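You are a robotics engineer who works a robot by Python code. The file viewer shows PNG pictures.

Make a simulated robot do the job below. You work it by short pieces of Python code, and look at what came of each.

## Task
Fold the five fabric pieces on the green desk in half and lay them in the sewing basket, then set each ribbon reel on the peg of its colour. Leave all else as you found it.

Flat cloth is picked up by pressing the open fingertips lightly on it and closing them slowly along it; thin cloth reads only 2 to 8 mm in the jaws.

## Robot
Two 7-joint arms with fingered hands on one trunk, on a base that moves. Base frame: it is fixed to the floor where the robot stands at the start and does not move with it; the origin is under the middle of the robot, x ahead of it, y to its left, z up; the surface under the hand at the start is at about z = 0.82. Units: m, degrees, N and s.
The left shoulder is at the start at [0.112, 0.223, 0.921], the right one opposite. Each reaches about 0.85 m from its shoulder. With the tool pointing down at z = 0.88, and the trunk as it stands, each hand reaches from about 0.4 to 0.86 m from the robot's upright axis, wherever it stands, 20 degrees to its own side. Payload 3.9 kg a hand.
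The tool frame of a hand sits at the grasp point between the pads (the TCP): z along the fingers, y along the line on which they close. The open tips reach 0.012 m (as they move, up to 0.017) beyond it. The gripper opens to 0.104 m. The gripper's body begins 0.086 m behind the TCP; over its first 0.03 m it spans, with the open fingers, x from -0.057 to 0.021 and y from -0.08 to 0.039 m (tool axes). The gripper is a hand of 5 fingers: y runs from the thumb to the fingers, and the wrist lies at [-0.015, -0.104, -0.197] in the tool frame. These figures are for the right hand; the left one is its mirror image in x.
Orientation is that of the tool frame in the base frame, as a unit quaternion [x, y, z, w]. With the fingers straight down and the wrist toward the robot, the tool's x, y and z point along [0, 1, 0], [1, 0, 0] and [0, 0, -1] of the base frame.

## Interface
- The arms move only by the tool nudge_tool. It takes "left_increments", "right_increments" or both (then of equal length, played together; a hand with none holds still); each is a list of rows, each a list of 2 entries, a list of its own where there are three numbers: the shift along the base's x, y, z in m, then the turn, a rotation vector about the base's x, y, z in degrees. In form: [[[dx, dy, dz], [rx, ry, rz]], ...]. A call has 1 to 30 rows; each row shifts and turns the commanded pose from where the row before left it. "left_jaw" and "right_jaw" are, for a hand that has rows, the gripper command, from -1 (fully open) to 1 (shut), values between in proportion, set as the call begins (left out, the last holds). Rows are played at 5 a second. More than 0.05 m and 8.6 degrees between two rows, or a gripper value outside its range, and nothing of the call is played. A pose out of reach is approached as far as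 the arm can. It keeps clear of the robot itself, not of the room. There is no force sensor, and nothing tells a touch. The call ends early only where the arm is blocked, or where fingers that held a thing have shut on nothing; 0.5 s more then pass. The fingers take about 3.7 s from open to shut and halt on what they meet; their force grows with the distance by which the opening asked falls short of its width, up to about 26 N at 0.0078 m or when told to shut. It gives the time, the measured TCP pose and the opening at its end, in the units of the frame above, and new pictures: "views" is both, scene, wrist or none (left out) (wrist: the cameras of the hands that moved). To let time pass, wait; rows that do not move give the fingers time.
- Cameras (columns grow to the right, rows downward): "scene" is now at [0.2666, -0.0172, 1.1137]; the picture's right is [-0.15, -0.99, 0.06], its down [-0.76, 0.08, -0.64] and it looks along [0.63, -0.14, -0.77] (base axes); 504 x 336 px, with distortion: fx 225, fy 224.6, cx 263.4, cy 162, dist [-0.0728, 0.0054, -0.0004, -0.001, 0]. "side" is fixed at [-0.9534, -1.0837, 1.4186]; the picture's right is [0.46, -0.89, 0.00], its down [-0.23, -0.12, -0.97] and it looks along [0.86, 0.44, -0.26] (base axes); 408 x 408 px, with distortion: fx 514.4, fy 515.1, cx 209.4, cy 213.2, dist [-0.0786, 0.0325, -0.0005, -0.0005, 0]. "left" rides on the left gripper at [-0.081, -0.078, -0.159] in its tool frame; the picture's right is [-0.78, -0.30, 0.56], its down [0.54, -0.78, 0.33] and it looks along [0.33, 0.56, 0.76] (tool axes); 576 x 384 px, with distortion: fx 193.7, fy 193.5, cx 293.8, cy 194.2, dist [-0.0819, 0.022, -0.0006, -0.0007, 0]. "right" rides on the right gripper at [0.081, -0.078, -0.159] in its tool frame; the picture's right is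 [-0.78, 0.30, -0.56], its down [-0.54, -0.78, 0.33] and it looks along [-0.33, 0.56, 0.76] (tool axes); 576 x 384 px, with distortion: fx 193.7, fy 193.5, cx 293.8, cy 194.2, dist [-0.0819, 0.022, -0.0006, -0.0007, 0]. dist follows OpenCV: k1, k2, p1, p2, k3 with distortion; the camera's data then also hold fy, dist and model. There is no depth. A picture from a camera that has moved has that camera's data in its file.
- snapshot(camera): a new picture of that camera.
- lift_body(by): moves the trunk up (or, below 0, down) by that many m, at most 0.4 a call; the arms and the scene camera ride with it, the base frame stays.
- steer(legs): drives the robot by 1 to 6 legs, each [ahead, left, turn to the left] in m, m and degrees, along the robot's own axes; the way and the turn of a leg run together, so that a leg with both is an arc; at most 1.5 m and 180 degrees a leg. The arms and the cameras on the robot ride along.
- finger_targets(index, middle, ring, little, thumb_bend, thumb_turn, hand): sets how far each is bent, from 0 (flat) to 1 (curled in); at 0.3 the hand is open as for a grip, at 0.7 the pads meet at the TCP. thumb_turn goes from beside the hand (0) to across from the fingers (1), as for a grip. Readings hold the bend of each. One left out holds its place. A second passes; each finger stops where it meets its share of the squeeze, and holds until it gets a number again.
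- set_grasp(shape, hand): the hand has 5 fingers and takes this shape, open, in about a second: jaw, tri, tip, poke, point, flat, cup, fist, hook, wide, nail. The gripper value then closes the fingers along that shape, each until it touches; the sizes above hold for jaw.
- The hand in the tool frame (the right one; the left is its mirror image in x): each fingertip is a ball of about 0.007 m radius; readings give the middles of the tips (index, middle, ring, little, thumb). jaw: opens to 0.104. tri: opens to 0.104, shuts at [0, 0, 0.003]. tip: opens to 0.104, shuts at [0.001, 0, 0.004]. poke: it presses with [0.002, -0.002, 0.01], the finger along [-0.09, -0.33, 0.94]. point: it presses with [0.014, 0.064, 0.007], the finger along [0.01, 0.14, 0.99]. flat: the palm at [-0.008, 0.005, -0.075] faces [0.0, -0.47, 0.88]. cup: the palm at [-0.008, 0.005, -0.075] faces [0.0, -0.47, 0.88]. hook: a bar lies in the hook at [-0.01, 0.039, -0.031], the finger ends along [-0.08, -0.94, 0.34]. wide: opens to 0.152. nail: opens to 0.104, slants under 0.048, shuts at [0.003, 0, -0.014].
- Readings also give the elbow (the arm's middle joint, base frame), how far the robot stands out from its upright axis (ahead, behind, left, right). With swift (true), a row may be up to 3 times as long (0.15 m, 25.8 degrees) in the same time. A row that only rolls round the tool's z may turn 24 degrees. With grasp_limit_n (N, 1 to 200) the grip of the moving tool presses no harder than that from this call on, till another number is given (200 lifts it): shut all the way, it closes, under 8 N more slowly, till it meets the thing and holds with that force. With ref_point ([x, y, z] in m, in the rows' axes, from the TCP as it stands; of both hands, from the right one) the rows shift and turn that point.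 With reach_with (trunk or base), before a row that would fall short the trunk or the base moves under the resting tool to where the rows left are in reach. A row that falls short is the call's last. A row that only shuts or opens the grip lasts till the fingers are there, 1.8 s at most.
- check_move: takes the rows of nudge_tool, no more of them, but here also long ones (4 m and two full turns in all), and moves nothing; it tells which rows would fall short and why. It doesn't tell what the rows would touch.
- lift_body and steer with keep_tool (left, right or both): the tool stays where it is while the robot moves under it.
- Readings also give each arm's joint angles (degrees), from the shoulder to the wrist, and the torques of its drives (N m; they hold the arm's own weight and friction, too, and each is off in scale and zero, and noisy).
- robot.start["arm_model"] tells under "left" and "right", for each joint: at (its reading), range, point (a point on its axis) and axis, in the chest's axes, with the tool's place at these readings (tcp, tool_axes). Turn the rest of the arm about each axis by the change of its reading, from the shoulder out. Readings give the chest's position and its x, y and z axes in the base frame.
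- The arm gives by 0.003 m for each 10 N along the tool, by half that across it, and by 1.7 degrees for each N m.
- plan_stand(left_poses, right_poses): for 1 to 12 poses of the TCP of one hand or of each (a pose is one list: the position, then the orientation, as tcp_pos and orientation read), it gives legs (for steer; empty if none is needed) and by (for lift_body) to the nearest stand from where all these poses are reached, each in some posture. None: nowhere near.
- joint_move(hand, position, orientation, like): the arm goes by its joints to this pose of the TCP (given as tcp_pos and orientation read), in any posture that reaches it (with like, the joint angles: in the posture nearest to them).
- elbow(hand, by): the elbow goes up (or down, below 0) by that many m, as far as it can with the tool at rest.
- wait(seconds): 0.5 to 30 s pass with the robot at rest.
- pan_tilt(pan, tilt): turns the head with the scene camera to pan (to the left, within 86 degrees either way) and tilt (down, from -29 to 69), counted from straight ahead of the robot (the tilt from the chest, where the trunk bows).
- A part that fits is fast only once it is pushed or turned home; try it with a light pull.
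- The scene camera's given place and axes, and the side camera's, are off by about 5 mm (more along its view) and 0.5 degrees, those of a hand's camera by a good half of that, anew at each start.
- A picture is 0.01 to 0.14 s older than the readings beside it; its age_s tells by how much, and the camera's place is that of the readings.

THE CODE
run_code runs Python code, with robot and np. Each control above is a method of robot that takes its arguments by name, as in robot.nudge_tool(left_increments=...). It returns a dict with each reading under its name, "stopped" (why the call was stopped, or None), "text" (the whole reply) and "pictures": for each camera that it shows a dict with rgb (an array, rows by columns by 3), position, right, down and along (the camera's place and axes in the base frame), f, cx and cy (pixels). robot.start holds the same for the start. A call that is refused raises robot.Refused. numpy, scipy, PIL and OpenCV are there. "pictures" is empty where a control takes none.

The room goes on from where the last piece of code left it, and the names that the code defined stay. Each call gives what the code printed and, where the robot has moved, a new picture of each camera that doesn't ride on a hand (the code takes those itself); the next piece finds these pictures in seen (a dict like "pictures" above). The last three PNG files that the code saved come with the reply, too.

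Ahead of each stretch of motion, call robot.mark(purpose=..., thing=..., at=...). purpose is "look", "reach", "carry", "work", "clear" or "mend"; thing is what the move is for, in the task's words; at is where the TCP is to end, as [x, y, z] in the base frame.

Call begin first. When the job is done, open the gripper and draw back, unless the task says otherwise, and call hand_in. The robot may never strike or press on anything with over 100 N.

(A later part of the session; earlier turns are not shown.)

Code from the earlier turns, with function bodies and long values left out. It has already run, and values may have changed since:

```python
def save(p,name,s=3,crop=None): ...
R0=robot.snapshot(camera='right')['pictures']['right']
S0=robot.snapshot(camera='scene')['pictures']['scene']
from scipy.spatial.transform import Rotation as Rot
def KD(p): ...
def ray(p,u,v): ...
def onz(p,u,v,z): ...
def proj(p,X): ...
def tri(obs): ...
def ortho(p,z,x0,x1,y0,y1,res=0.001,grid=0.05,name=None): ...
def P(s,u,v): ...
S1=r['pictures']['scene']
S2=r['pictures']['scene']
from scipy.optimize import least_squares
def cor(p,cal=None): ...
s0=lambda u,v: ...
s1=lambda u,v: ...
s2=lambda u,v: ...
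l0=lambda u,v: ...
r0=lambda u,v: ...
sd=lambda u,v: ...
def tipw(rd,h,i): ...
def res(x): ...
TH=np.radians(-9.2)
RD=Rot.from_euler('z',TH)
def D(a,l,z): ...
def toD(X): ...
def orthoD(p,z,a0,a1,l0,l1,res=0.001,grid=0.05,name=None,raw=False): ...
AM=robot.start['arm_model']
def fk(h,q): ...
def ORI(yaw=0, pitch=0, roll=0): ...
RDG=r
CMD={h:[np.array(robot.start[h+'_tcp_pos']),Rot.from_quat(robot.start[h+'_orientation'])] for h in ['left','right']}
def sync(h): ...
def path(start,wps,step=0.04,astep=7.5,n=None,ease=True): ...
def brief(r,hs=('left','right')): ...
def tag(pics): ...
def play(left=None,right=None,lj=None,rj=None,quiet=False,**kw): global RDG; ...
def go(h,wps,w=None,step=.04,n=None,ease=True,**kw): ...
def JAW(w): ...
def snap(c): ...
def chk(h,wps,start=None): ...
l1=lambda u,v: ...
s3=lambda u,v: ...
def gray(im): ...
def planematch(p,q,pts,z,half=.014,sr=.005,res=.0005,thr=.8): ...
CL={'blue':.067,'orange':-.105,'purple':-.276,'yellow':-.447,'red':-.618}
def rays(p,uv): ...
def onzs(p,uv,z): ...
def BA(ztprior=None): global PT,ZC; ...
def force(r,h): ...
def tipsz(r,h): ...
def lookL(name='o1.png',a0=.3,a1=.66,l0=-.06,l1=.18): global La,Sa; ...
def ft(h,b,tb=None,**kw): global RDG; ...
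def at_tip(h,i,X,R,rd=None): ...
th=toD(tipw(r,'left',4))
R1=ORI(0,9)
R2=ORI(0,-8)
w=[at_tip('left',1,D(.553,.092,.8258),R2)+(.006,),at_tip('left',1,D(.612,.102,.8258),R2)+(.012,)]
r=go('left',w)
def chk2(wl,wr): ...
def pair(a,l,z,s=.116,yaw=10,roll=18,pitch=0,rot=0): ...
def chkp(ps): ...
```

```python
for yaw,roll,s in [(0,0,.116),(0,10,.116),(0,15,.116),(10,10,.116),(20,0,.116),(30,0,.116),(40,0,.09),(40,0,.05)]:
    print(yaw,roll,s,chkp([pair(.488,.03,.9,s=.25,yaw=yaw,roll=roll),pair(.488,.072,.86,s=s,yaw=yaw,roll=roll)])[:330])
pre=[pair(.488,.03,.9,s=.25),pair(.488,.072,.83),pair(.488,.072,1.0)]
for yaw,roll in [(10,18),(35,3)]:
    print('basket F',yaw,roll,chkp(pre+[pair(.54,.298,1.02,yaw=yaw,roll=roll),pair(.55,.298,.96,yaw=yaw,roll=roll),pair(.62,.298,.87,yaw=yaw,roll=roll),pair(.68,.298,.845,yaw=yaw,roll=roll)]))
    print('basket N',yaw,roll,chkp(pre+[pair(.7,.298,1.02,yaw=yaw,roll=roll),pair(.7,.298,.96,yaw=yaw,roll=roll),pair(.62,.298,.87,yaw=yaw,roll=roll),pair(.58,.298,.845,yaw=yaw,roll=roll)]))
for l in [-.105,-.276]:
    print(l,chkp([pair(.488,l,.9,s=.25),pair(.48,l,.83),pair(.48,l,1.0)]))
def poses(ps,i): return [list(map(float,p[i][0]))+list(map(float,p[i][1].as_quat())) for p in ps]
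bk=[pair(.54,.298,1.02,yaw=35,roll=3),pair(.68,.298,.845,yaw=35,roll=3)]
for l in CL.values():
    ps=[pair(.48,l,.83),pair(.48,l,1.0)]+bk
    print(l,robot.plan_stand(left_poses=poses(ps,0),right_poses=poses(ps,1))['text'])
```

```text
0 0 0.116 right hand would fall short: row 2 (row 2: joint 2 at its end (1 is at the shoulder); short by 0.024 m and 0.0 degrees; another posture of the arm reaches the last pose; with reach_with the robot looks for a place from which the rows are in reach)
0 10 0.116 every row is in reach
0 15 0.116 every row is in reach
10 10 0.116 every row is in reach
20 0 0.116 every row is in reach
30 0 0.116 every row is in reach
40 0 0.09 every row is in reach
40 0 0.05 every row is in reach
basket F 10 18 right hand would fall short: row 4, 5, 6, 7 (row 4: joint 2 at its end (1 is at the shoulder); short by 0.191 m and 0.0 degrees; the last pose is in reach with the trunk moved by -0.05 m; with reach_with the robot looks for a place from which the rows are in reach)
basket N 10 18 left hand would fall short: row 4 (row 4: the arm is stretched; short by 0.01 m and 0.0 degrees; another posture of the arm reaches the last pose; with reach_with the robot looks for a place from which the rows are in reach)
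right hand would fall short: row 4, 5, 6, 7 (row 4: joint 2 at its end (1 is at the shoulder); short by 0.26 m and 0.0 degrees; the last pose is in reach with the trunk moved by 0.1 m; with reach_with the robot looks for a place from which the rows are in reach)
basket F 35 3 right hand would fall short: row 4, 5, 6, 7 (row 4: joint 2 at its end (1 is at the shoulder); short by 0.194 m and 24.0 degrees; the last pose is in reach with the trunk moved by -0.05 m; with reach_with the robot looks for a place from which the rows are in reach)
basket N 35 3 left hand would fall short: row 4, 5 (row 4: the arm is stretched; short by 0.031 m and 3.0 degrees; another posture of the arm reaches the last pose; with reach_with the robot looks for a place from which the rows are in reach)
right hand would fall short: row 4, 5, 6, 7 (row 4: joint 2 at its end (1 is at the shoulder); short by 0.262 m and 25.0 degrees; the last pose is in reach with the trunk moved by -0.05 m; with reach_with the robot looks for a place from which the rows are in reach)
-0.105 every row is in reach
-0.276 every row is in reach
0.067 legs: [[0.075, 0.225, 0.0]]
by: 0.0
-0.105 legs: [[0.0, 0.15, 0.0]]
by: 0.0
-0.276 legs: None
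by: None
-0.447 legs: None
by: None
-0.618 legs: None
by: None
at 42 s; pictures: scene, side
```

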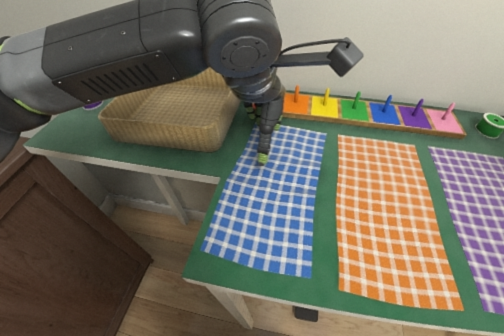

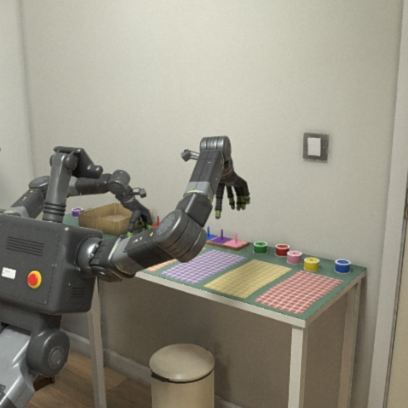

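```python
def rel(pp,ab,lb,hd=0):
    # pose pair as seen from a base at desk (ab,lb), heading hd from the desk's ahead, replayed at the present base
    x,y,h0=RDG['robot x, y, heading'];Rb=RD*Rot.from_euler('z',hd,degrees=True);R0_=Rot.from_euler('z',h0,degrees=True)
    T=R0_*Rb.inv()
    return tuple((T.apply(p-D(ab,lb,0))+[x,y,0],T*R) for p,R in pp)
import re
def short(t): return re.sub(r'; (another|the last|no clear|with reach)[^)]*\)+',')',t).replace('\n',' | ')[:300]
lay=[pair(.545,.298,1.03,yaw=35,roll=3),pair(.55,.298,.96,yaw=35,roll=3),pair(.62,.298,.87,yaw=35,roll=3),pair(.69,.298,.845,yaw=35,roll=3),pair(.68,.298,.93,yaw=35,roll=3)]
for ab,lb,hd in [(0,.2,0),(.03,.2,0),(.03,.15,0),(.03,.1,0),(.03,.1,10),(0.0,.05,15),(0.03,.0,20),(0.03,.0,10)]:
    for l in [.07,-.105]:
        ps=[pair(.488,l,.9,s=.2),pair(.48,l,.83),pair(.48,l,1.03)]+lay
        print(ab,lb,hd,l,short(chkp([rel(p,ab,lb,hd) for p in ps])))
c=cor(S1)
for nm,uv in {'lamp':(240,70),'cab top corner':(700,365),'cab floor':(830,745),'cab floor2':(615,955)}.items():
    o,d=ray(c,*P(3,*uv));print(nm,toD(o),toD(d),toD(o+d*(0-o[2])/d[2]))
print(toD(onz(cor(S2),*P(3,500,955),.02)),toD(onz(cor(S0),*P(3,820,888),.02)),toD(onz(cor(S0),*P(3,660,962),0)),toD(onz(cor(S2),*P(3,848,782),0)))
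orthoD(R0,.12,-.3,.6,-.6,.6,res=.0015,grid=.1,name='o1.png')
```

```text
0 0.2 0 0.07 right hand would fall short: row 4, 5, 6, 7, 8 (row 4: joint 2 at its end (1 is at the shoulder); short by 0.088 m and 11.0 degrees)
0 0.2 0 -0.105 right hand would fall short: row 4, 5, 6, 7, 8 (row 4: joint 2 at its end (1 is at the shoulder); short by 0.093 m and 6.0 degrees)
0.03 0.2 0 0.07 right hand would fall short: row 4, 5, 6, 7, 8 (row 4: joint 2 at its end (1 is at the shoulder); short by 0.077 m and 10.0 degrees)
0.03 0.2 0 -0.105 right hand would fall short: row 4, 5, 6, 7, 8 (row 4: joint 2 at its end (1 is at the shoulder); short by 0.082 m and 6.0 degrees)
0.03 0.15 0 0.07 right hand would fall short: row 4, 5, 6, 7, 8 (row 4: joint 2 at its end (1 is at the shoulder); short by 0.12 m and 15.0 degrees)
0.03 0.15 0 -0.105 right hand would fall short: row 4, 5, 6, 7, 8 (row 4: joint 2 at its end (1 is at the shoulder); short by 0.126 m and 8.0 degrees)
0.03 0.1 0 0.07 right hand would fall short: row 4, 5, 6, 7, 8 (row 4: joint 2 at its end (1 is at the shoulder); short by 0.164 m and 20.0 degrees)
0.03 0.1 0 -0.105 right hand would fall short: row 4, 5, 6, 7, 8 (row 4: joint 2 at its end (1 is at the shoulder); short by 0.171 m and 13.0 degrees)
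0.03 0.1 10 0.07 right hand would fall short: row 4, 5, 6, 7, 8 (row 4: joint 2 at its end (1 is at the shoulder); short by 0.098 m and 12.0 degrees)
0.03 0.1 10 -0.105 every row is in reach
0.0 0.05 15 0.07 right hand would fall short: row 4, 5, 6, 7, 8 (row 4: joint 2 at its end (1 is at the shoulder); short by 0.114 m and 14.0 degrees)
0.0 0.05 15 -0.105 every row is in reach
0.03 0.0 20 0.07 right hand would fall short: row 2, 4, 5, 6, 7, 8 (row 2: joint 4 at its end (1 is at the shoulder); short by 0.039 m and 0.0 degrees)
0.03 0.0 20 -0.105 right hand would fall short: row 2 (row 2: joint 4 at its end (1 is at the shoulder); short by 0.022 m and 0.0 degrees)
0.03 0.0 10 0.07 right hand would fall short: row 4, 5, 6, 7, 8 (row 4: joint 2 at its end (1 is at the shoulder); short by 0.193 m and 23.0 degrees)
0.03 0.0 10 -0.105 right hand would fall short: row 4, 5, 6, 7, 8 (row 4: joint 2 at its end (1 is at the shoulder); short by 0.195 m and 14.0 degrees)
lamp [0.2462 0.0957 1.1212] [0.1074 0.9938 0.0294] [ -3.8449 -37.7621   0.    ]
cab top corner [0.2462 0.0957 1.1212] [ 0.3978  0.7862 -0.4728] [1.1896 1.96   0.    ]
cab floor [0.2462 0.0957 1.1212] [ 0.1999  0.4356 -0.8777] [0.5015 0.6522 0.    ]
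cab floor2 [0.2462 0.0957 1.1212] [-0.1706  0.4455 -0.8789] [0.0285 0.664  0.    ]
[ 0.4272 -0.0933  0.02  ] [ 0.4253 -0.0918  0.02  ] [0.3316 0.1283 0.    ] [ 0.3395 -0.6823  0.    ]
at 42 s; pictures: scene, side, o1.png
```

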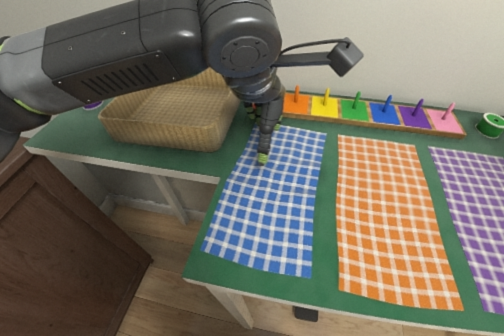

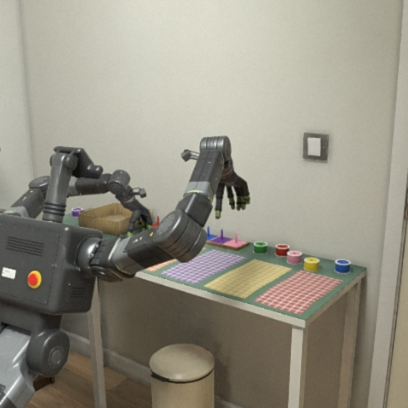

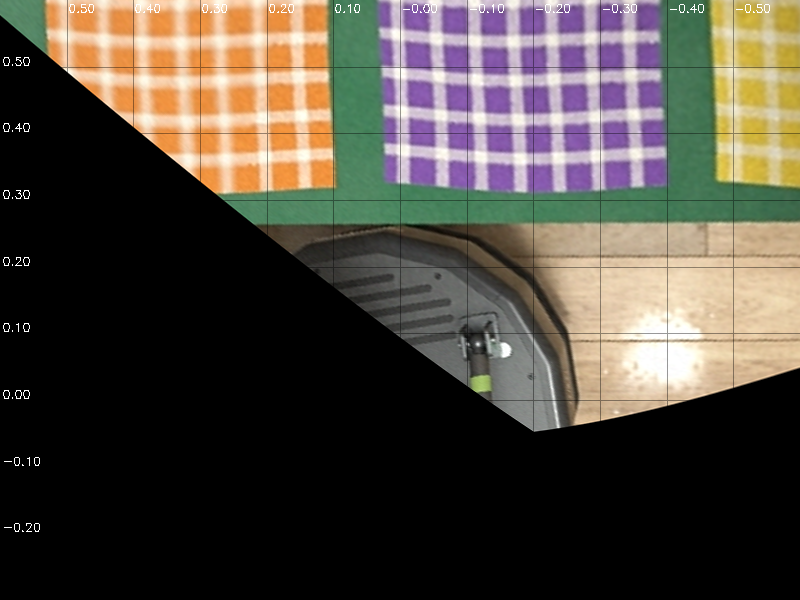

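```python
robot.mark(purpose='clear',thing='blue fabric piece',at=D(.55,.105,.865).tolist())
r=go('left',[(D(.555,.10,.865),None,.02)])
robot.mark(purpose='reach',thing='blue fabric piece',at=D(.52,.10,1.06).tolist())
r=robot.lift_body(by=.2);RDG=r;print(r['text'])
sync('left');sync('right')
S4=snap('scene');L4=snap('left');R4=snap('right');save(S4,'s.png',3);save(L4,'l.png',2);save(R4,'r.png',2)
```

```text
left t 43.3 desk [0.5539 0.1002 0.8655] err [-0.001   0.0004  0.0005] rot [-0.  -0.3 -0.1] w 0.0898 q [128.1, 21.7, -83.1, 97.5, 80.5, -89.3, 66.7] elb [0.35 0.39 1.01]
time_s: 46.3
left_tcp_pos: [0.5632, 0.011, 1.0643]
left_orientation: [0.76, 0.646, -0.045, -0.054]
left_width: 0.0898
left_shape: jaw
left_bend: [0.35, 0.35, 0.36, 0.36, 0.36, 0.98]
left_fingertips: [[-0.0057, 0.0521, 0.0035], [0.0112, 0.0519, 0.0042], [0.0283, 0.0515, 0.0011], [0.0424, 0.0503, -0.0164], [0.0006, -0.0539, 0.0038]]
left_joint angles: [90.6, 12.4, -62.6, 78.6, 58.1, -97.2, 47.5]
left_joint torques: [15.8, -0.96, 8.02, 0.92, -0.5, 0.1, -0.19]
left_elbow: [0.35, 0.276, 1.147]
right_tcp_pos: [0.3715, -0.455, 1.2272]
right_orientation: [0.707, 0.708, -0.001, 0.001]
right_width: 0.1037
right_shape: jaw
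right_bend: [0.3, 0.3, 0.3, 0.3, 0.3, 0.97]
right_fingertips: [[0.0055, 0.0581, 0.0036], [-0.0111, 0.0597, 0.0044], [-0.028, 0.059, 0.0002], [-0.0435, 0.0565, -0.0183], [0.0003, -0.0594, 0.0021]]
right_joint angles: [21.0, 112.6, 14.4, 99.5, 110.1, -80.7, 14.3]
right_joint torques: [4.07, 10.68, 6.26, -2.64, -0.06, 0.71, -0.03]
right_elbow: [0.005, -0.524, 1.282]
trunk travel left (down, up): [-0.268, 0.123]
robot x, y, heading: [0.0012, -0.0011, -0.1]
stands out: [0.64, 0.38, 0.35, 0.6]
chest position: [-0.0126, -0.0023, 1.1538]
chest axes: [[0.9984, 0.0002, -0.0567], [-0.0001, 1.0, 0.002], [0.0567, -0.002, 0.9984]]
head pan, tilt: [2.9, 27.0]
at 46 s; pictures: scene, side, s.png, l.png, r.png
```

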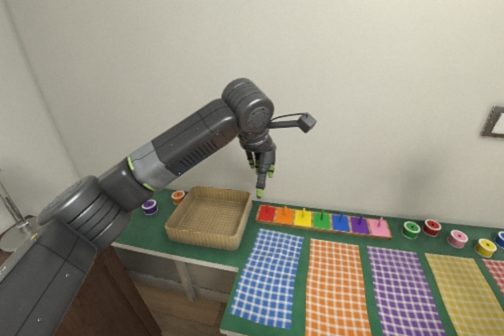

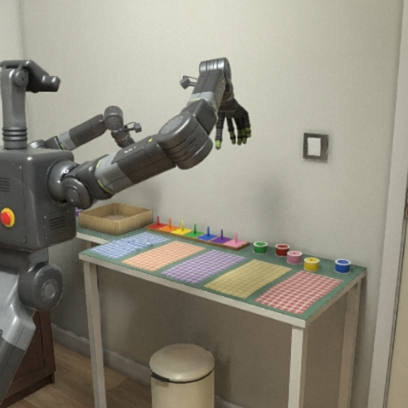

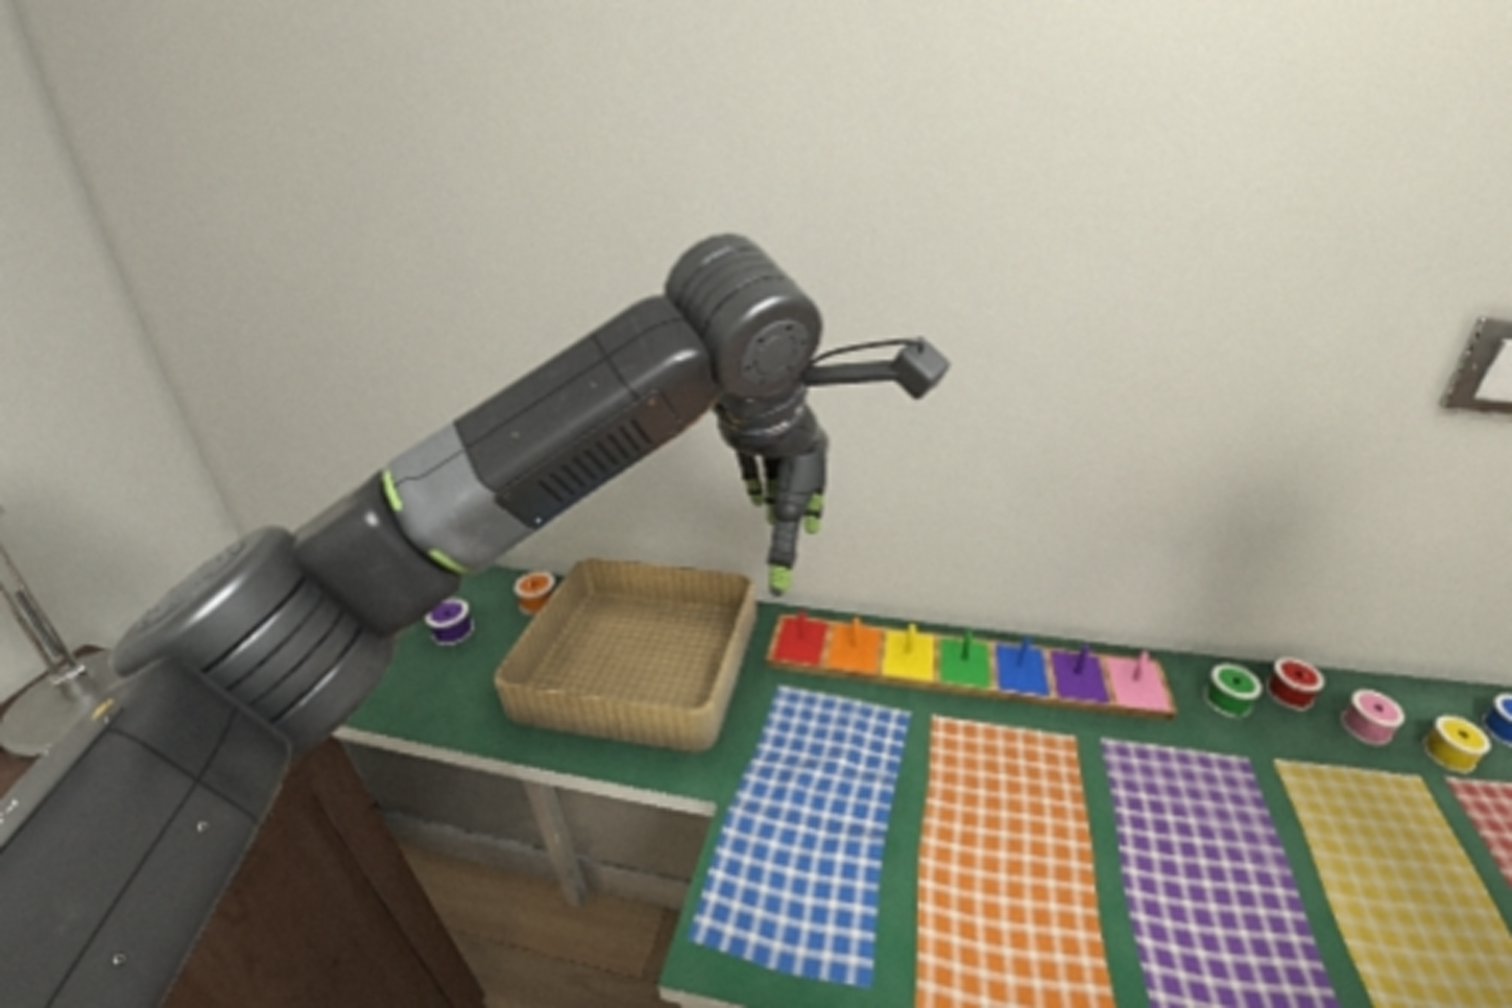

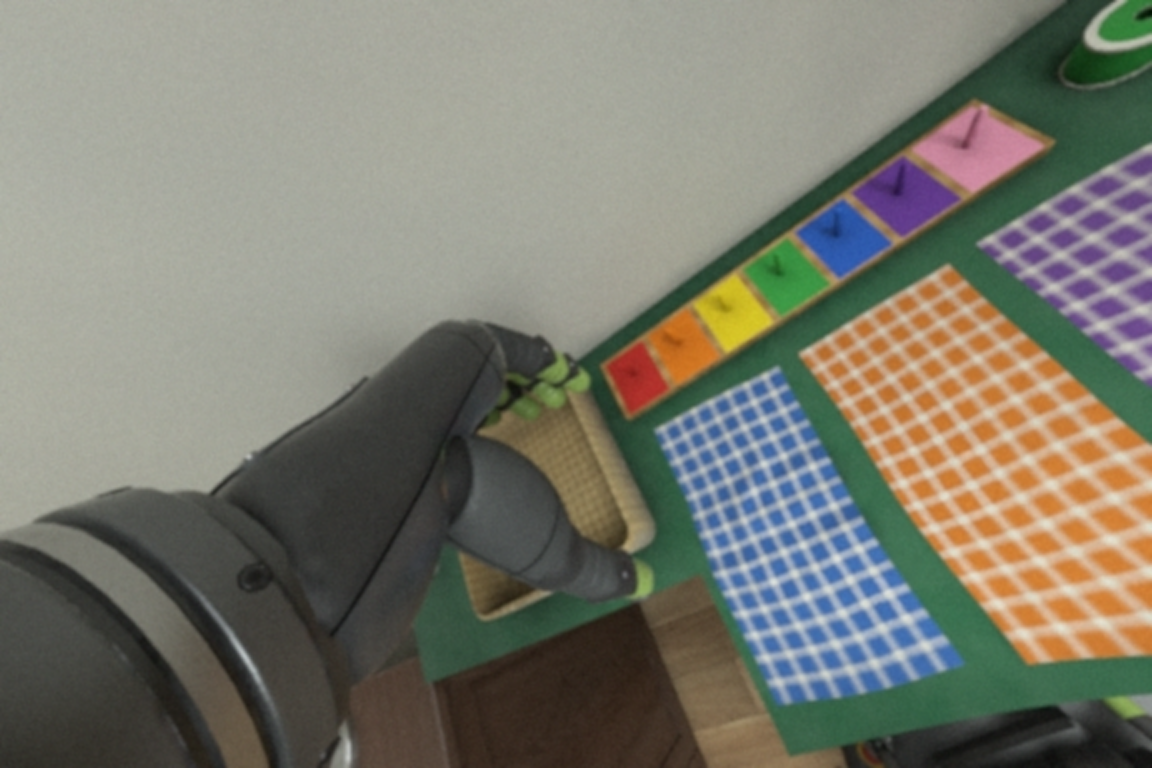

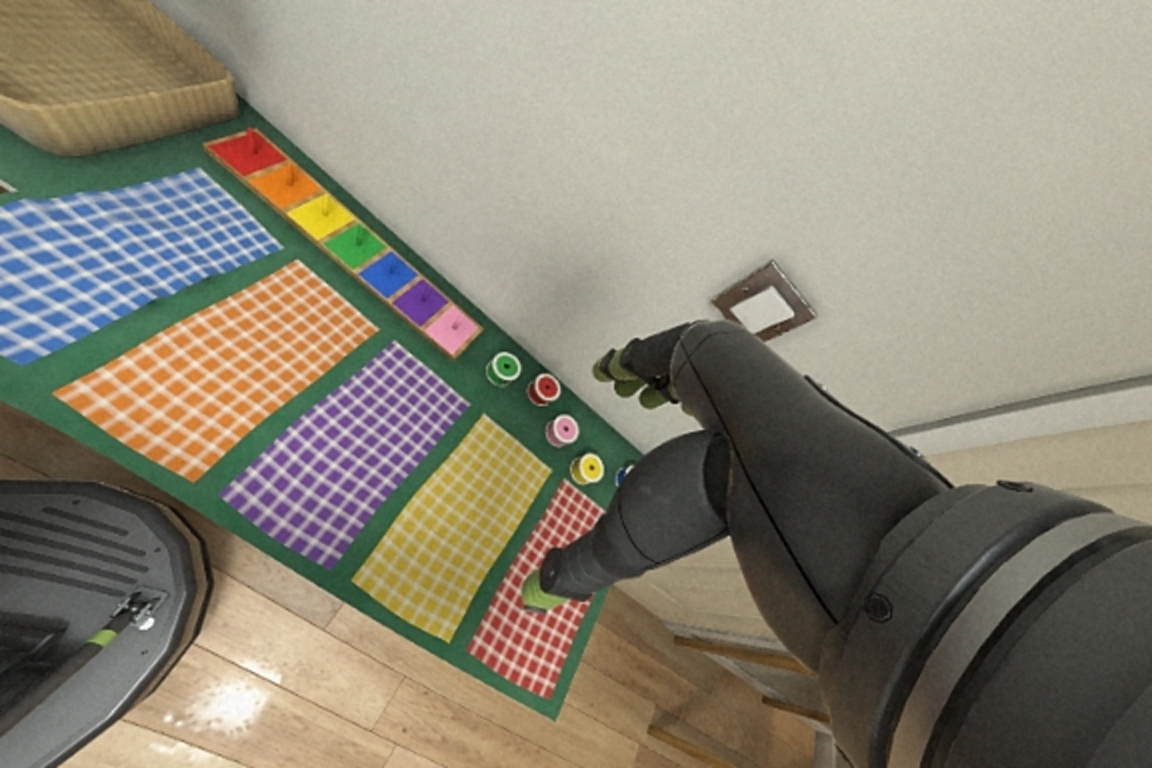

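```python
print('lamp base',toD(onz(cor(S4),*P(3,60,700),.80)),toD(onz(cor(L4),*P(2,345,745),.80)))
o,d=ray(cor(S4),*P(3,0,545));print(toD(o),toD(d))
lay=[pair(.545,.298,1.03,yaw=35,roll=3),pair(.55,.298,.96,yaw=35,roll=3),pair(.62,.298,.87,yaw=35,roll=3),pair(.69,.298,.845,yaw=35,roll=3),pair(.68,.298,.93,yaw=35,roll=3)]
for ab,lb,hd in [(0,.2,0),(.04,.2,0),(.04,.15,0),(.04,.1,0),(.04,.05,0),(.04,.1,10),(0.04,.05,10),(0.04,.0,20),(0.04,.0,10),(0.04,-.05,20)]:
    for l in [.07,-.105,-.276]:
        ps=[pair(.488,l,.9,s=.2),pair(.48,l,.83),pair(.48,l,1.03)]+lay
        print(ab,lb,hd,l,short(chkp([rel(p,ab,lb,hd) for p in ps])))
```

```text
lamp base [0.43   0.9635 0.8   ] [0.4313 0.8736 0.8   ]
[0.1196 0.0122 1.3831] [ 0.323   0.8772 -0.3552]
0 0.2 0 0.07 right hand would fall short: row 4, 5, 6, 7, 8 (row 4: joint 1, 2 at its end (1 is at the shoulder); short by 0.081 m and 10.0 degrees)
0 0.2 0 -0.105 right hand would fall short: row 4, 5, 6, 7, 8 (row 4: joint 1, 2 at its end (1 is at the shoulder); short by 0.087 m and 6.0 degrees)
0 0.2 0 -0.276 left hand would fall short: row 1, 2, 3, 4 (row 1: joint 2 at its end (1 is at the shoulder); short by 0.094 m and 4.0 degrees)
0.04 0.2 0 0.07 right hand would fall short: row 4, 5, 6, 7, 8 (row 4: joint 1, 2 at its end (1 is at the shoulder); short by 0.065 m and 8.0 degrees)
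0.04 0.2 0 -0.105 every row is in reach
0.04 0.2 0 -0.276 left hand would fall short: row 1, 2, 3, 4 (row 1: joint 2 at its end (1 is at the shoulder); short by 0.082 m and 3.0 degrees)
0.04 0.15 0 0.07 right hand would fall short: row 4, 5, 6, 7, 8 (row 4: joint 1, 2 at its end (1 is at the shoulder); short by 0.108 m and 14.0 degrees)
0.04 0.15 0 -0.105 every row is in reach
0.04 0.15 0 -0.276 left hand would fall short: row 1, 2, 3, 4 (row 1: joint 2 at its end (1 is at the shoulder); short by 0.012 m and 1.0 degrees)
0.04 0.1 0 0.07 right hand would fall short: row 2, 4, 5, 6, 7, 8 (row 2: joint 1, 2 at its end (1 is at the shoulder); short by 0.006 m and 0.0 degrees)
0.04 0.1 0 -0.105 right hand would fall short: row 4, 5, 6, 7, 8 (row 4: joint 1, 2 at its end (1 is at the shoulder); short by 0.158 m and 12.0 degrees)
0.04 0.1 0 -0.276 left hand would fall short: row 2 (row 2: the arm would meet the robot's body; short by 0.006 m and 0.0 degrees)
0.04 0.05 0 0.07 right hand would fall short: row 2, 3, 4, 5, 6, 7, 8 (row 2: joint 1, 2 at its end (1 is at the shoulder); short by 0.047 m and 0.0 degrees)
0.04 0.05 0 -0.105 right hand would fall short: row 4, 5, 6, 7, 8 (row 4: joint 1, 2 at its end (1 is at the shoulder); short by 0.206 m and 15.0 degrees)
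0.04 0.05 0 -0.276 right hand would fall short: row 7, 8 (row 7: joint 2 at its end (1 is at the shoulder); short by 0.027 m and 0.0 degrees)
0.04 0.1 10 0.07 right hand would fall short: row 4, 5, 6, 7, 8 (row 4: joint 1, 2 at its end (1 is at the shoulder); short by 0.087 m and 11.0 degrees)
0.04 0.1 10 -0.105 every row is in reach
0.04 0.1 10 -0.276 left hand would fall short: row 1, 2, 3, 4 (row 1: joint 2 at its end (1 is at the shoulder); short by 0.022 m and 1.0 degrees)
0.04 0.05 10 0.07 right hand would fall short: row 4, 5, 6, 7, 8 (row 4: joint 1, 2 at its end (1 is at the shoulder); short by 0.135 m and 17.0 degrees)
0.04 0.05 10 -0.105 every row is in reach
0.04 0.05 10 -0.276 left hand would fall short: row 2, 3 (row 2: joint 2 at its end (1 is at the shoulder); short by 0.014 m and 0.0 degrees)
0.04 0.0 20 0.07 left hand would fall short: row 7, 8 (row 7: the arm is stretched; short by 0.048 m and 0.0 degrees) | right hand would fall short: row 4, 5, 6, 7, 8 (row 4: joint 1, 2 at its end (1 is at the shoulder); short by 0.116 m and 15.0 degrees)
0.04 0.0 20 -0.105 left hand would fall short: row 7, 8 (row 7: the arm is stretched; short by 0.048 m and 0.0 degrees)
0.04 0.0 20 -0.276 left hand would fall short: row 2, 3, 7, 8 (row 2: the arm would meet the robot's body; short by 0.023 m and 0.0 degrees)
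0.04 0.0 10 0.07 left hand would fall short: row 7 (row 7: the arm is stretched; short by 0.008 m and 0.0 degrees) | right hand would fall short: row 2, 4, 5, 6, 7, 8 (row 2: joint 1, 2 at its end (1 is at the shoulder); short by 0.034 m and 0.0 degrees)
0.04 0.0 10 -0.105 left hand would fall short: row 7 (row 7: the arm is stretched; short by 0.008 m and 0.0 degrees) | right hand would fall short: row 7, 8 (row 7: joint 2 at its end (1 is at the shoulder); short by 0.016 m and 0.0 degrees)
0.04 0.0 10 -0.276 left hand would fall short: row 7 (row 7: the arm is stretched; short by 0.008 m and 0.0 degrees) | right hand would fall short: row 7, 8 (row 7: joint 2 at its end (1 is at the shoulder); short by 0.016 m and 0.0 degrees)
0.04 -0.05 20 0.07 left hand would fall short: row 7, 8 (row 7: the arm is stretched; short by 0.07 m and 0.0 degrees) | right hand would fall short: row 2, 4, 5, 6, 7, 8 (row 2: joint 1, 2 at its end (1 is at the shoulder); short by 0.026 m and 0.0 degrees)
0.04 -0.05 20 -0.105 left hand would fall short: row 7, 8 (row 7: the arm is stretched; short by 0.07 m and 0.0 degrees) | right hand would fall short: row 7 (row 7: the arm is stretched; short by 0.008 m and 0.0 degrees)
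0.04 -0.05 20 -0.276 left hand would fall short: row 7, 8 (row 7: the arm is stretched; short by 0.07 m and 0.0 degrees) | right hand would fall short: row 7 (row 7: the arm is stretched; short by 0.008 m and 0.0 degrees)
at 46 s; pictures: scene, side
```

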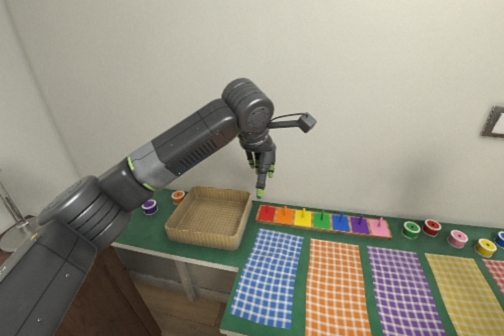

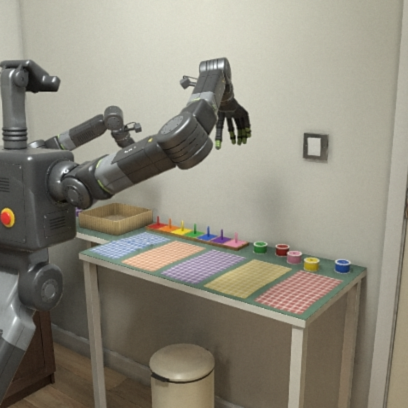

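```python
def chest(rd): return np.array(rd['chest axes']).T,np.array(rd['chest position'])
LIM=np.array(AM['left']['range'])
def ik(h,pose,q0,rd=None,qpref=None,wp=.02):
    C,c0=chest(rd or RDG);pt=C.T@(pose[0]-c0);Rt=C.T@pose[1].as_matrix()
    qp=np.array(q0 if qpref is None else qpref,float)
    def f(q):
        p,R,_,_=fk(h,q)
        mid=LIM.mean(1);hw=(LIM[:,1]-LIM[:,0])/2
        return np.r_[(p-pt)*200,Rot.from_matrix(R@Rt.T).as_rotvec()*40,wp*np.radians(q-qp),.15*((q-mid)/hw)**4]
    s=least_squares(f,np.clip(q0,LIM[:,0]+.1,LIM[:,1]-.1),bounds=(LIM[:,0],LIM[:,1]),max_nfev=60)
    p,R,pts,_=fk(h,s.x)
    return s.x,np.linalg.norm(p-pt),C@pts[3]+c0
qn=np.array([70,30,-55,90,55,-85,45.])
print(RDG['left_joint angles'],RDG['right_joint angles'])
for ab,lb in [(.03,.16),(.03,.2)]:
  for h,i in [('left',0),('right',1)]:
    q=qn
    for nm,p in [('orange',pair(.48,-.105,.83)),('orange up',pair(.48,-.105,1.03)),('blue',pair(.48,.07,.83)),('b0',lay[0]),('b1',lay[1]),('b3',lay[3]),('b4',lay[4])]:
        q,e,el=ik(h,rel(p,ab,lb)[i],q,qpref=qn)
        print(ab,lb,h,nm,q.round(),round(e,4),'elbow rel',el.round(2))
```

```text
[90.6, 12.4, -62.6, 78.6, 58.1, -97.2, 47.5] [21.0, 112.6, 14.4, 99.5, 110.1, -80.7, 14.3]
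0.03 0.16 left orange [ 66.  -3. -85.  83.  29. -69.  86.] 0.0 elbow rel [0.32 0.18 1.01]
0.03 0.16 left orange up [ 96.  -3. -82.  88.  58. -77.  89.] 0.0 elbow rel [0.35 0.18 1.17]
0.03 0.16 left blue [ 60.  26. -77. 109.  31. -68.  78.] 0.0 elbow rel [0.28 0.35 0.99]
0.03 0.16 left b0 [ 84.  52. -64. 101.  83. -73.  13.] 0.0 elbow rel [0.24 0.47 1.13]
0.03 0.16 left b1 [ 76.  53. -66. 102.  77. -65.  12.] 0.0 elbow rel [0.23 0.47 1.1 ]
0.03 0.16 left b3 [ 68.  28. -57.  55.  74. -58. -18.] 0.0 elbow rel [0.3  0.36 1.04]
0.03 0.16 left b4 [ 76.  32. -59.  63.  76. -65. -11.] 0.0 elbow rel [0.3  0.38 1.08]
0.03 0.16 right orange [ 35.  75. -47. 106.  78. -39.  21.] 0.0 elbow rel [ 0.09 -0.54  1.07]
0.03 0.16 right orange up [ 64.  79. -46. 111.  92. -66.  26.] 0.0 elbow rel [ 0.1  -0.54  1.13]
0.03 0.16 right blue [ 48.  55. -62. 117.  45. -55.  57.] 0.0 elbow rel [ 0.17 -0.48  1.01]
0.03 0.16 right b0 [ 97.  14. -81.  88.  71. -70.  43.] 0.0 elbow rel [ 0.35 -0.28  1.17]
0.03 0.16 right b1 [ 86.  14. -80.  89.  61. -67.  42.] 0.0 elbow rel [ 0.35 -0.28  1.12]
0.03 0.16 right b3 [ 79.  -6. -78.  32.  72. -48.   3.] 0.0 elbow rel [ 0.34 -0.17  1.07]
0.03 0.16 right b4 [ 85.  -1. -77.  45.  71. -57.  11.] 0.0 elbow rel [ 0.35 -0.2   1.11]
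0.03 0.2 left orange [ 68. -11. -87.  75.  30. -67.  87.] 0.0 elbow rel [0.31 0.14 1.02]
0.03 0.2 left orange up [ 95. -11. -80.  80.  55. -78.  87.] 0.0 elbow rel [0.34 0.14 1.16]
0.03 0.2 left blue [ 60.  19. -78. 105.  29. -70.  80.] 0.0 elbow rel [0.29 0.31 0.98]
0.03 0.2 left b0 [ 83.  47. -63. 102.  79. -74.  19.] 0.0 elbow rel [0.26 0.45 1.12]
0.03 0.2 left b1 [ 78.  48. -69. 103.  74. -65.  18.] 0.0 elbow rel [0.25 0.45 1.1 ]
0.03 0.2 left b3 [ 70.  25. -63.  56.  74. -55. -12.] 0.0 elbow rel [0.31 0.35 1.04]
0.03 0.2 left b4 [ 77.  29. -63.  64.  75. -64.  -6.] 0.0 elbow rel [0.31 0.37 1.08]
0.03 0.2 right orange [ 28.  77. -40. 101.  88. -39.   9.] 0.0 elbow rel [ 0.08 -0.54  1.08]
0.03 0.2 right orange up [ 52.  80. -33. 106.  96. -68.  18.] 0.0 elbow rel [ 0.09 -0.54  1.12]
0.03 0.2 right blue [ 43.  60. -56. 116.  51. -52.  50.] 0.0 elbow rel [ 0.15 -0.5   1.02]
0.03 0.2 right b0 [ 96.  21. -80.  93.  72. -70.  41.] 0.0 elbow rel [ 0.34 -0.32  1.17]
0.03 0.2 right b1 [ 85.  20. -79.  93.  62. -68.  40.] 0.0 elbow rel [ 0.34 -0.32  1.11]
0.03 0.2 right b3 [ 76.   2. -74.  41.  68. -50.   4.] 0.0 elbow rel [ 0.34 -0.21  1.06]
0.03 0.2 right b4 [ 83.   6. -74.  52.  69. -59.  11.] 0.0 elbow rel [ 0.35 -0.24  1.1 ]
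at 46 s; pictures: none, as the robot has not moved
```

```python
robot.mark(purpose='look',thing='sewing basket',at=RDG['left_tcp_pos'])
r=robot.pan_tilt(pan=48,tilt=32);S5=tag(r['pictures'])['scene'];save(S5,'s.png',3)
```

```text
at 48 s; pictures: scene, side, s.png
```

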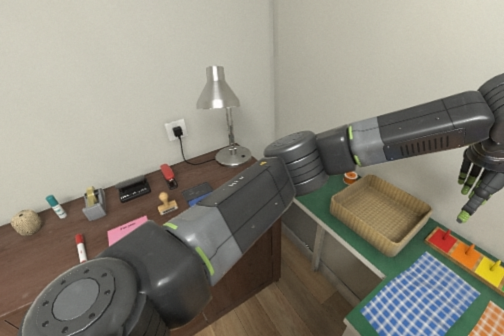

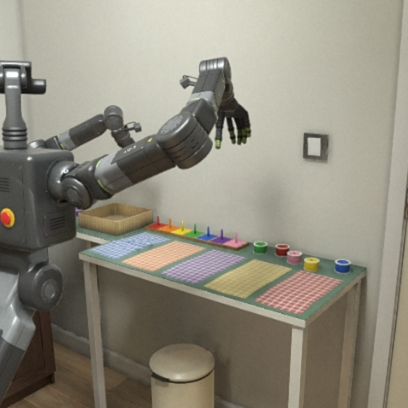

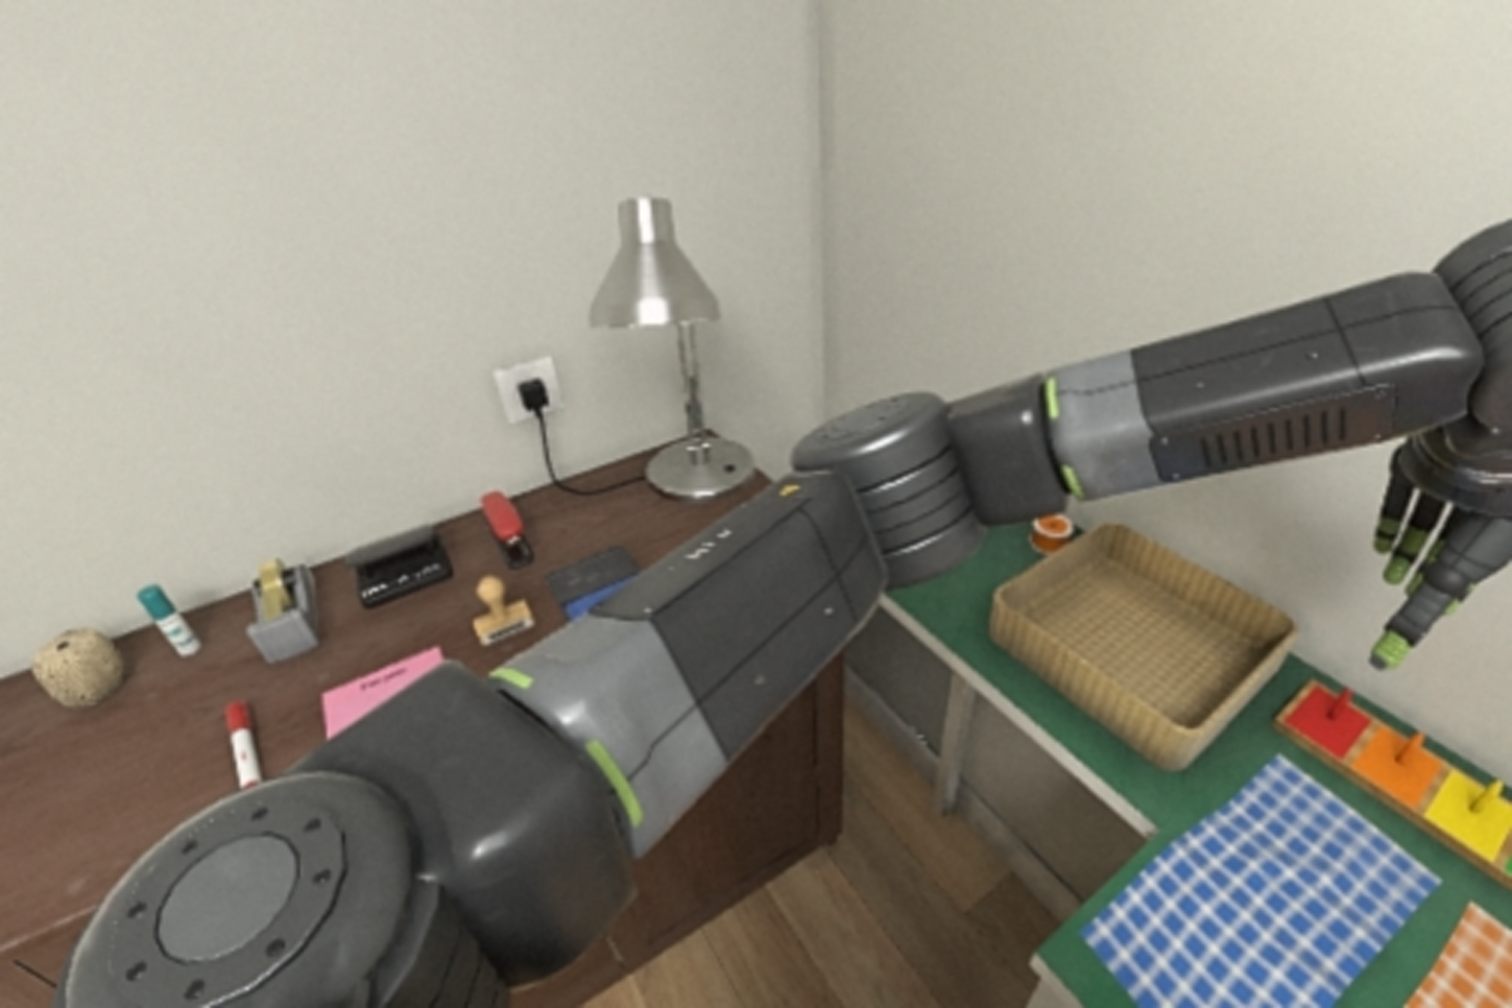

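```python
X,e=tri([(cor(S5),*P(3,654,312)),(cor(S1),*P(3,245,76))]);print('shade',toD(X),e)
def basepose(rd=None):
    x,y,h=(rd or RDG)['robot x, y, heading'];d=toD([x,y,0]);return np.array([d[0],d[1],h-np.degrees(TH)])
def drive(ab,lb,hd=0,**kw):
    global RDG
    b=basepose();dh=hd-b[2]
    v=Rot.from_euler('z',-(b[2]+dh/2),degrees=True).apply([ab-b[0],lb-b[1],0])
    k=1 if abs(dh)<1e-3 else (np.radians(dh)/2)/np.sin(np.radians(dh)/2)
    r=robot.steer(legs=[[float(v[0]*k),float(v[1]*k),float(dh)]],**kw);RDG=r;tag(r['pictures'])
    sync('left');sync('right');print('base',basepose(),r['stopped'],'t',r['time_s'])
    if r['stopped']: print(r['text'])
    return r
if toD(X)[1]>.8:
    robot.mark(purpose='reach',thing='blue fabric piece',at=D(.59,.21,1.06).tolist())
    r=drive(.03,.2)
    r=robot.pan_tilt(pan=-3,tilt=48);RDG=r;S6=tag(r['pictures'])['scene'];save(S6,'s.png',3)
    brief(r)
    orthoD(S6,ZC,.3,.8,-.4,.62,res=.0007,name='o1.png')
```

```text
shade [0.3196 0.7241 1.1389] [0.0058, 0.0058]
at 48 s; pictures: none, as the robot has not moved
```

```python
def simik(h,q,poses,rd=None,n=12):
    C,c0=chest(rd or RDG);q=np.array(q,float);out=[]
    for pose in poses:
        p0,R0_,_,_=fk(h,q);pt=C.T@(pose[0]-c0);Rt=C.T@pose[1].as_matrix();rv=Rot.from_matrix(Rt@R0_.T).as_rotvec()
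        for t in list(np.linspace(0,1,n+1)[1:])+[1,1]:
            pp=p0+(pt-p0)*t;RR=Rot.from_rotvec(rv*t).as_matrix()@R0_
            for _ in range(2):
                p,R,pts,axs=fk(h,q)
                J=np.vstack([np.array([np.cross(axs[i],p-pts[i]) for i in range(7)]).T,axs.T])
                e=np.r_[pp-p,Rot.from_matrix(RR@R.T).as_rotvec()]
                q=q+np.degrees(J.T@np.linalg.solve(J@J.T+1e-5*np.eye(6),e))
        p,R,pts,_=fk(h,q);out.append((q.copy(),np.linalg.norm(p-pt),C@pts[3]+c0))
    return out
print(simik('left',AM['left']['at'],[(D(.479,.067,.845),ORI()),(D(.4086,.0628,.8385),ORI(0,9)),(D(.56,.0922,.8391),ORI(0,-8))],robot.start))
LAMP=np.array([.32,.724,1.14])
def unrel(p,ab,lb,hd):
    x,y,h0=RDG['robot x, y, heading']
    return Rot.from_euler('z',hd-h0,degrees=True).apply(p-[x,y,0])+[ab,lb,0]
for ab,lb,hd in [(.04,.1,10),(.04,.12,5),(.04,.15,0),(.04,.07,10)]:
  for h,i in [('left',0),('right',1)]:
    ps=[pair(.48,.07,.83),pair(.48,.07,1.02)]+lay+[pair(.48,-.105,.83),pair(.48,-.105,1.02)]+lay[:1]
    q0=RDG['left_joint angles'] if h=='left' else ik(h,rel(ps[0],ab,lb,hd)[i],qn)[0]
    o=simik(h,q0,[rel(p,ab,lb,hd)[i] for p in ps])
    print(ab,lb,hd,h)
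    for q,e,el in o: print('   ',q.round(),round(e,4),unrel(el,ab,lb,hd).round(2))
```

```text
[(array([130.4246,  21.1626, -85.1894, 117.9873,  74.485 , -90.6122,
        87.9411]), np.float64(1.4753310691879932e-16), array([0.406 , 0.3227, 1.0258])), (array([133.7857,  18.8531, -84.7172, 136.0406,  70.2279, -97.6794,
       107.1884]), np.float64(3.2033989380226683e-16), array([0.4027, 0.31  , 1.0445])), (array([126.9689,  20.196 , -86.7256,  96.7567,  79.012 , -85.9177,
        68.0962]), np.float64(1.0702783446325085e-16), array([0.4135, 0.3174, 1.0078]))]
0.04 0.1 10 left
    [ 55.  24. -71. 108.  35. -66.  63.] 0.0 [0.25 0.48 0.97]
    [ 75.  20. -59. 113.  55. -87.  65.] 0.0 [0.3  0.47 1.06]
    [ 77.  41. -51.  91.  81. -80.  -0.] 0.0 [0.24 0.57 1.09]
    [ 69.  42. -53.  92.  77. -73.  -3.] 0.0 [0.22 0.57 1.06]
    [ 67.  30. -56.  69.  75. -63. -17.] 0.0 [0.26 0.52 1.03]
    [ 74.  14. -55.  33.  79. -60. -37.] 0.0 [0.32 0.44 1.06]
    [ 78.  19. -56.  46.  78. -68. -27.] 0.0 [0.31 0.47 1.08]
    [ 54.  -5. -74.  88.  23. -73.  69.] 0.0 [0.29 0.32 0.95]
    [ 72. -11. -60.  93.  37. -93.  68.] 0.0 [0.33 0.3  1.04]
    [ 70.  36. -40.  91.  74. -88.  -2.] 0.0 [0.25 0.55 1.06]
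0.04 0.1 10 right
    [ 41.  58. -59. 126.  34. -61.  73.] 0.0 [ 0.27 -0.36  1.01]
    [ 66.  57. -47. 132.  64. -85.  71.] 0.0 [ 0.32 -0.35  1.08]
    [ 84.  13. -65.  92.  56. -86.  46.] 0.0 [ 0.43 -0.12  1.11]
    [ 77.  15. -69.  92.  50. -79.  47.] 0.0 [ 0.42 -0.13  1.07]
    [ 72.  12. -71.  73.  48. -64.  36.] 0.0 [ 0.41 -0.11  1.04]
    [ 74.   3. -69.  46.  55. -54.  18.] 0.0 [ 0.41 -0.06  1.05]
    [ 80.   6. -68.  55.  57. -64.  23.] 0.0 [ 0.42 -0.08  1.09]
    [ 38.  89. -63. 120.  57. -28.  53.] 0.0 [ 0.18 -0.43  1.14]
    [ 54.  97. -43. 126.  91. -54.  39.] 0.0 [ 0.15 -0.44  1.18]
    [ 82.  12. -62.  92.  54. -88.  45.] 0.0 [ 0.43 -0.11  1.1 ]
0.04 0.12 5 left
    [ 54.  27. -71. 110.  32. -68.  68.] 0.0 [0.27 0.5  0.97]
    [ 74.  23. -59. 115.  54. -89.  70.] 0.0 [0.33 0.48 1.06]
    [ 75.  47. -50.  98.  80. -80.   5.] 0.0 [0.25 0.59 1.09]
    [ 67.  47. -52.  98.  76. -72.   3.] 0.0 [0.24 0.59 1.06]
    [ 64.  37. -56.  76.  73. -63. -10.] 0.0 [0.27 0.55 1.03]
    [ 70.  23. -55.  48.  76. -60. -27.] 0.0 [0.32 0.48 1.04]
    [ 75.  27. -55.  57.  76. -68. -19.] 0.0 [0.32 0.51 1.07]
    [ 54.  -4. -73.  89.  21. -74.  72.] 0.0 [0.3  0.33 0.95]
    [ 71. -10. -59.  94.  35. -95.  70.] 0.0 [0.35 0.3  1.04]
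    [ 67.  40. -36.  98.  73. -89.   3.] 0.0 [0.26 0.57 1.05]
0.04 0.12 5 right
    [ 44.  55. -60. 123.  38. -60.  66.] 0.0 [ 0.24 -0.35  1.01]
    [ 68.  54. -49. 128.  65. -83.  66.] 0.0 [ 0.3  -0.34  1.08]
    [ 85.  11. -66.  90.  57. -84.  43.] 0.0 [ 0.41 -0.11  1.11]
    [ 78.  12. -70.  90.  52. -77.  44.] 0.0 [ 0.4  -0.12  1.07]
    [ 73.   8. -72.  70.  50. -62.  32.] 0.0 [ 0.39 -0.1   1.04]
    [ 75.  -2. -70.  41.  58. -52.  12.] 0.0 [ 0.39 -0.04  1.06]
    [ 81.   1. -68.  51.  59. -62.  18.] 0.0 [ 0.4  -0.06  1.09]
    [ 42.  83. -62. 115.  67. -32.  40.] 0.0 [ 0.15 -0.42  1.11]
    [ 60.  88. -46. 121.  90. -60.  35.] 0.0 [ 0.14 -0.42  1.15]
    [ 85.  11. -66.  90.  57. -84.  43.] 0.0 [ 0.41 -0.11  1.11]
0.04 0.15 0 left
    [ 54.  27. -72. 112.  29. -71.  74.] 0.0 [0.3  0.51 0.97]
    [ 74.  23. -59. 117.  51. -92.  75.] 0.0 [0.36 0.49 1.06]
    [ 73.  51. -49. 104.  78. -81.  12.] 0.0 [0.27 0.62 1.09]
    [ 65.  52. -51. 104.  73. -72.  10.] 0.0 [0.26 0.62 1.06]
    [ 61.  42. -55.  84.  70. -62.  -3.] 0.0 [0.29 0.58 1.03]
    [ 66.  30. -55.  58.  73. -59. -17.] 0.0 [0.33 0.52 1.03]
    [ 72.  34. -54.  66.  74. -68. -11.] 0.0 [0.33 0.54 1.06]
    [ 54.  -4. -72.  87.  19. -76.  75.] 0.0 [0.32 0.33 0.95]
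    [ 71. -10. -58.  92.  32. -97.  72.] 0.0 [0.36 0.3  1.04]
    [ 64.  44. -34. 104.  71. -90.   9.] 0.0 [0.29 0.59 1.05]
0.04 0.15 0 right
    [ 45.  53. -60. 119.  43. -57.  58.] 0.0 [ 0.21 -0.33  1.  ]
    [ 68.  53. -49. 124.  67. -80.  59.] 0.0 [ 0.26 -0.32  1.08]
    [ 85.  10. -66.  89.  59. -82.  39.] 0.0 [ 0.39 -0.11  1.11]
    [ 78.  11. -70.  90.  54. -76.  40.] 0.0 [ 0.38 -0.12  1.07]
    [ 73.   6. -73.  68.  53. -61.  27.] 0.0 [ 0.37 -0.09  1.04]
    [ 75.  -6. -69.  36.  61. -51.   6.] 0.0 [ 0.37 -0.02  1.06]
    [ 81.  -2. -68.  48.  62. -61.  13.] 0.0 [ 0.39 -0.04  1.09]
    [ 44.  78. -60. 109.  76. -35.  26.] 0.0 [ 0.13 -0.39  1.09]
    [ 63.  81. -47. 114.  91. -63.  28.] 0.0 [ 0.13 -0.39  1.13]
    [ 86.  10. -67.  89.  60. -81.  40.] 0.0 [ 0.39 -0.11  1.12]
0.04 0.07 10 left
    [ 54.  29. -69. 109.  38. -65.  60.] 0.0 [0.23 0.47 0.97]
    [ 74.  25. -58. 114.  58. -85.  63.] 0.0 [0.29 0.47 1.06]
    [ 77.  43. -51.  89.  83. -80.  -5.] 0.0 [0.23 0.55 1.09]
    [ 69.  44. -52.  89.  80. -73.  -7.] 0.0 [0.21 0.55 1.06]
    [ 67.  32. -55.  66.  77. -64. -22.] 0.0 [0.25 0.5  1.03]
    [ 75.  14. -54.  28.  81. -61. -43.] 0.0 [0.32 0.41 1.06]
    [ 79.  21. -55.  42.  80. -69. -31.] 0.0 [0.31 0.45 1.09]
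    [ 54.   0. -73.  93.  25. -73.  68.] 0.0 [0.28 0.32 0.95]
    [ 71.  -6. -59.  98.  40. -94.  68.] 0.0 [0.33 0.3  1.04]
    [ 70.  39. -39.  89.  76. -88.  -6.] 0.0 [0.24 0.53 1.06]
0.04 0.07 10 right
    [ 45.  53. -63. 125.  31. -65.  76.] 0.0 [ 0.29 -0.37  1.  ]
    [ 69.  51. -50. 131.  61. -88.  74.] 0.0 [ 0.35 -0.35  1.07]
    [ 86.   9. -66.  87.  55. -84.  47.] 0.0 [ 0.43 -0.12  1.12]
    [ 79.  10. -70.  87.  50. -78.  48.] 0.0 [ 0.42 -0.13  1.08]
    [ 74.   7. -73.  67.  48. -62.  36.] 0.0 [ 0.41 -0.11  1.05]
    [ 76.  -3. -70.  37.  56. -52.  17.] 0.0 [ 0.4  -0.05  1.06]
    [ 82.   1. -69.  48.  57. -62.  22.] 0.0 [ 0.42 -0.07  1.09]
    [ 41.  85. -64. 123.  51. -33.  60.] 0.0 [ 0.19 -0.46  1.12]
    [ 59.  91. -46. 128.  85. -59.  47.] 0.0 [ 0.18 -0.46  1.16]
    [ 85.   9. -66.  87.  54. -85.  47.] 0.0 [ 0.43 -0.12  1.11]
at 48 s; pictures: none, as the robot has not moved
```

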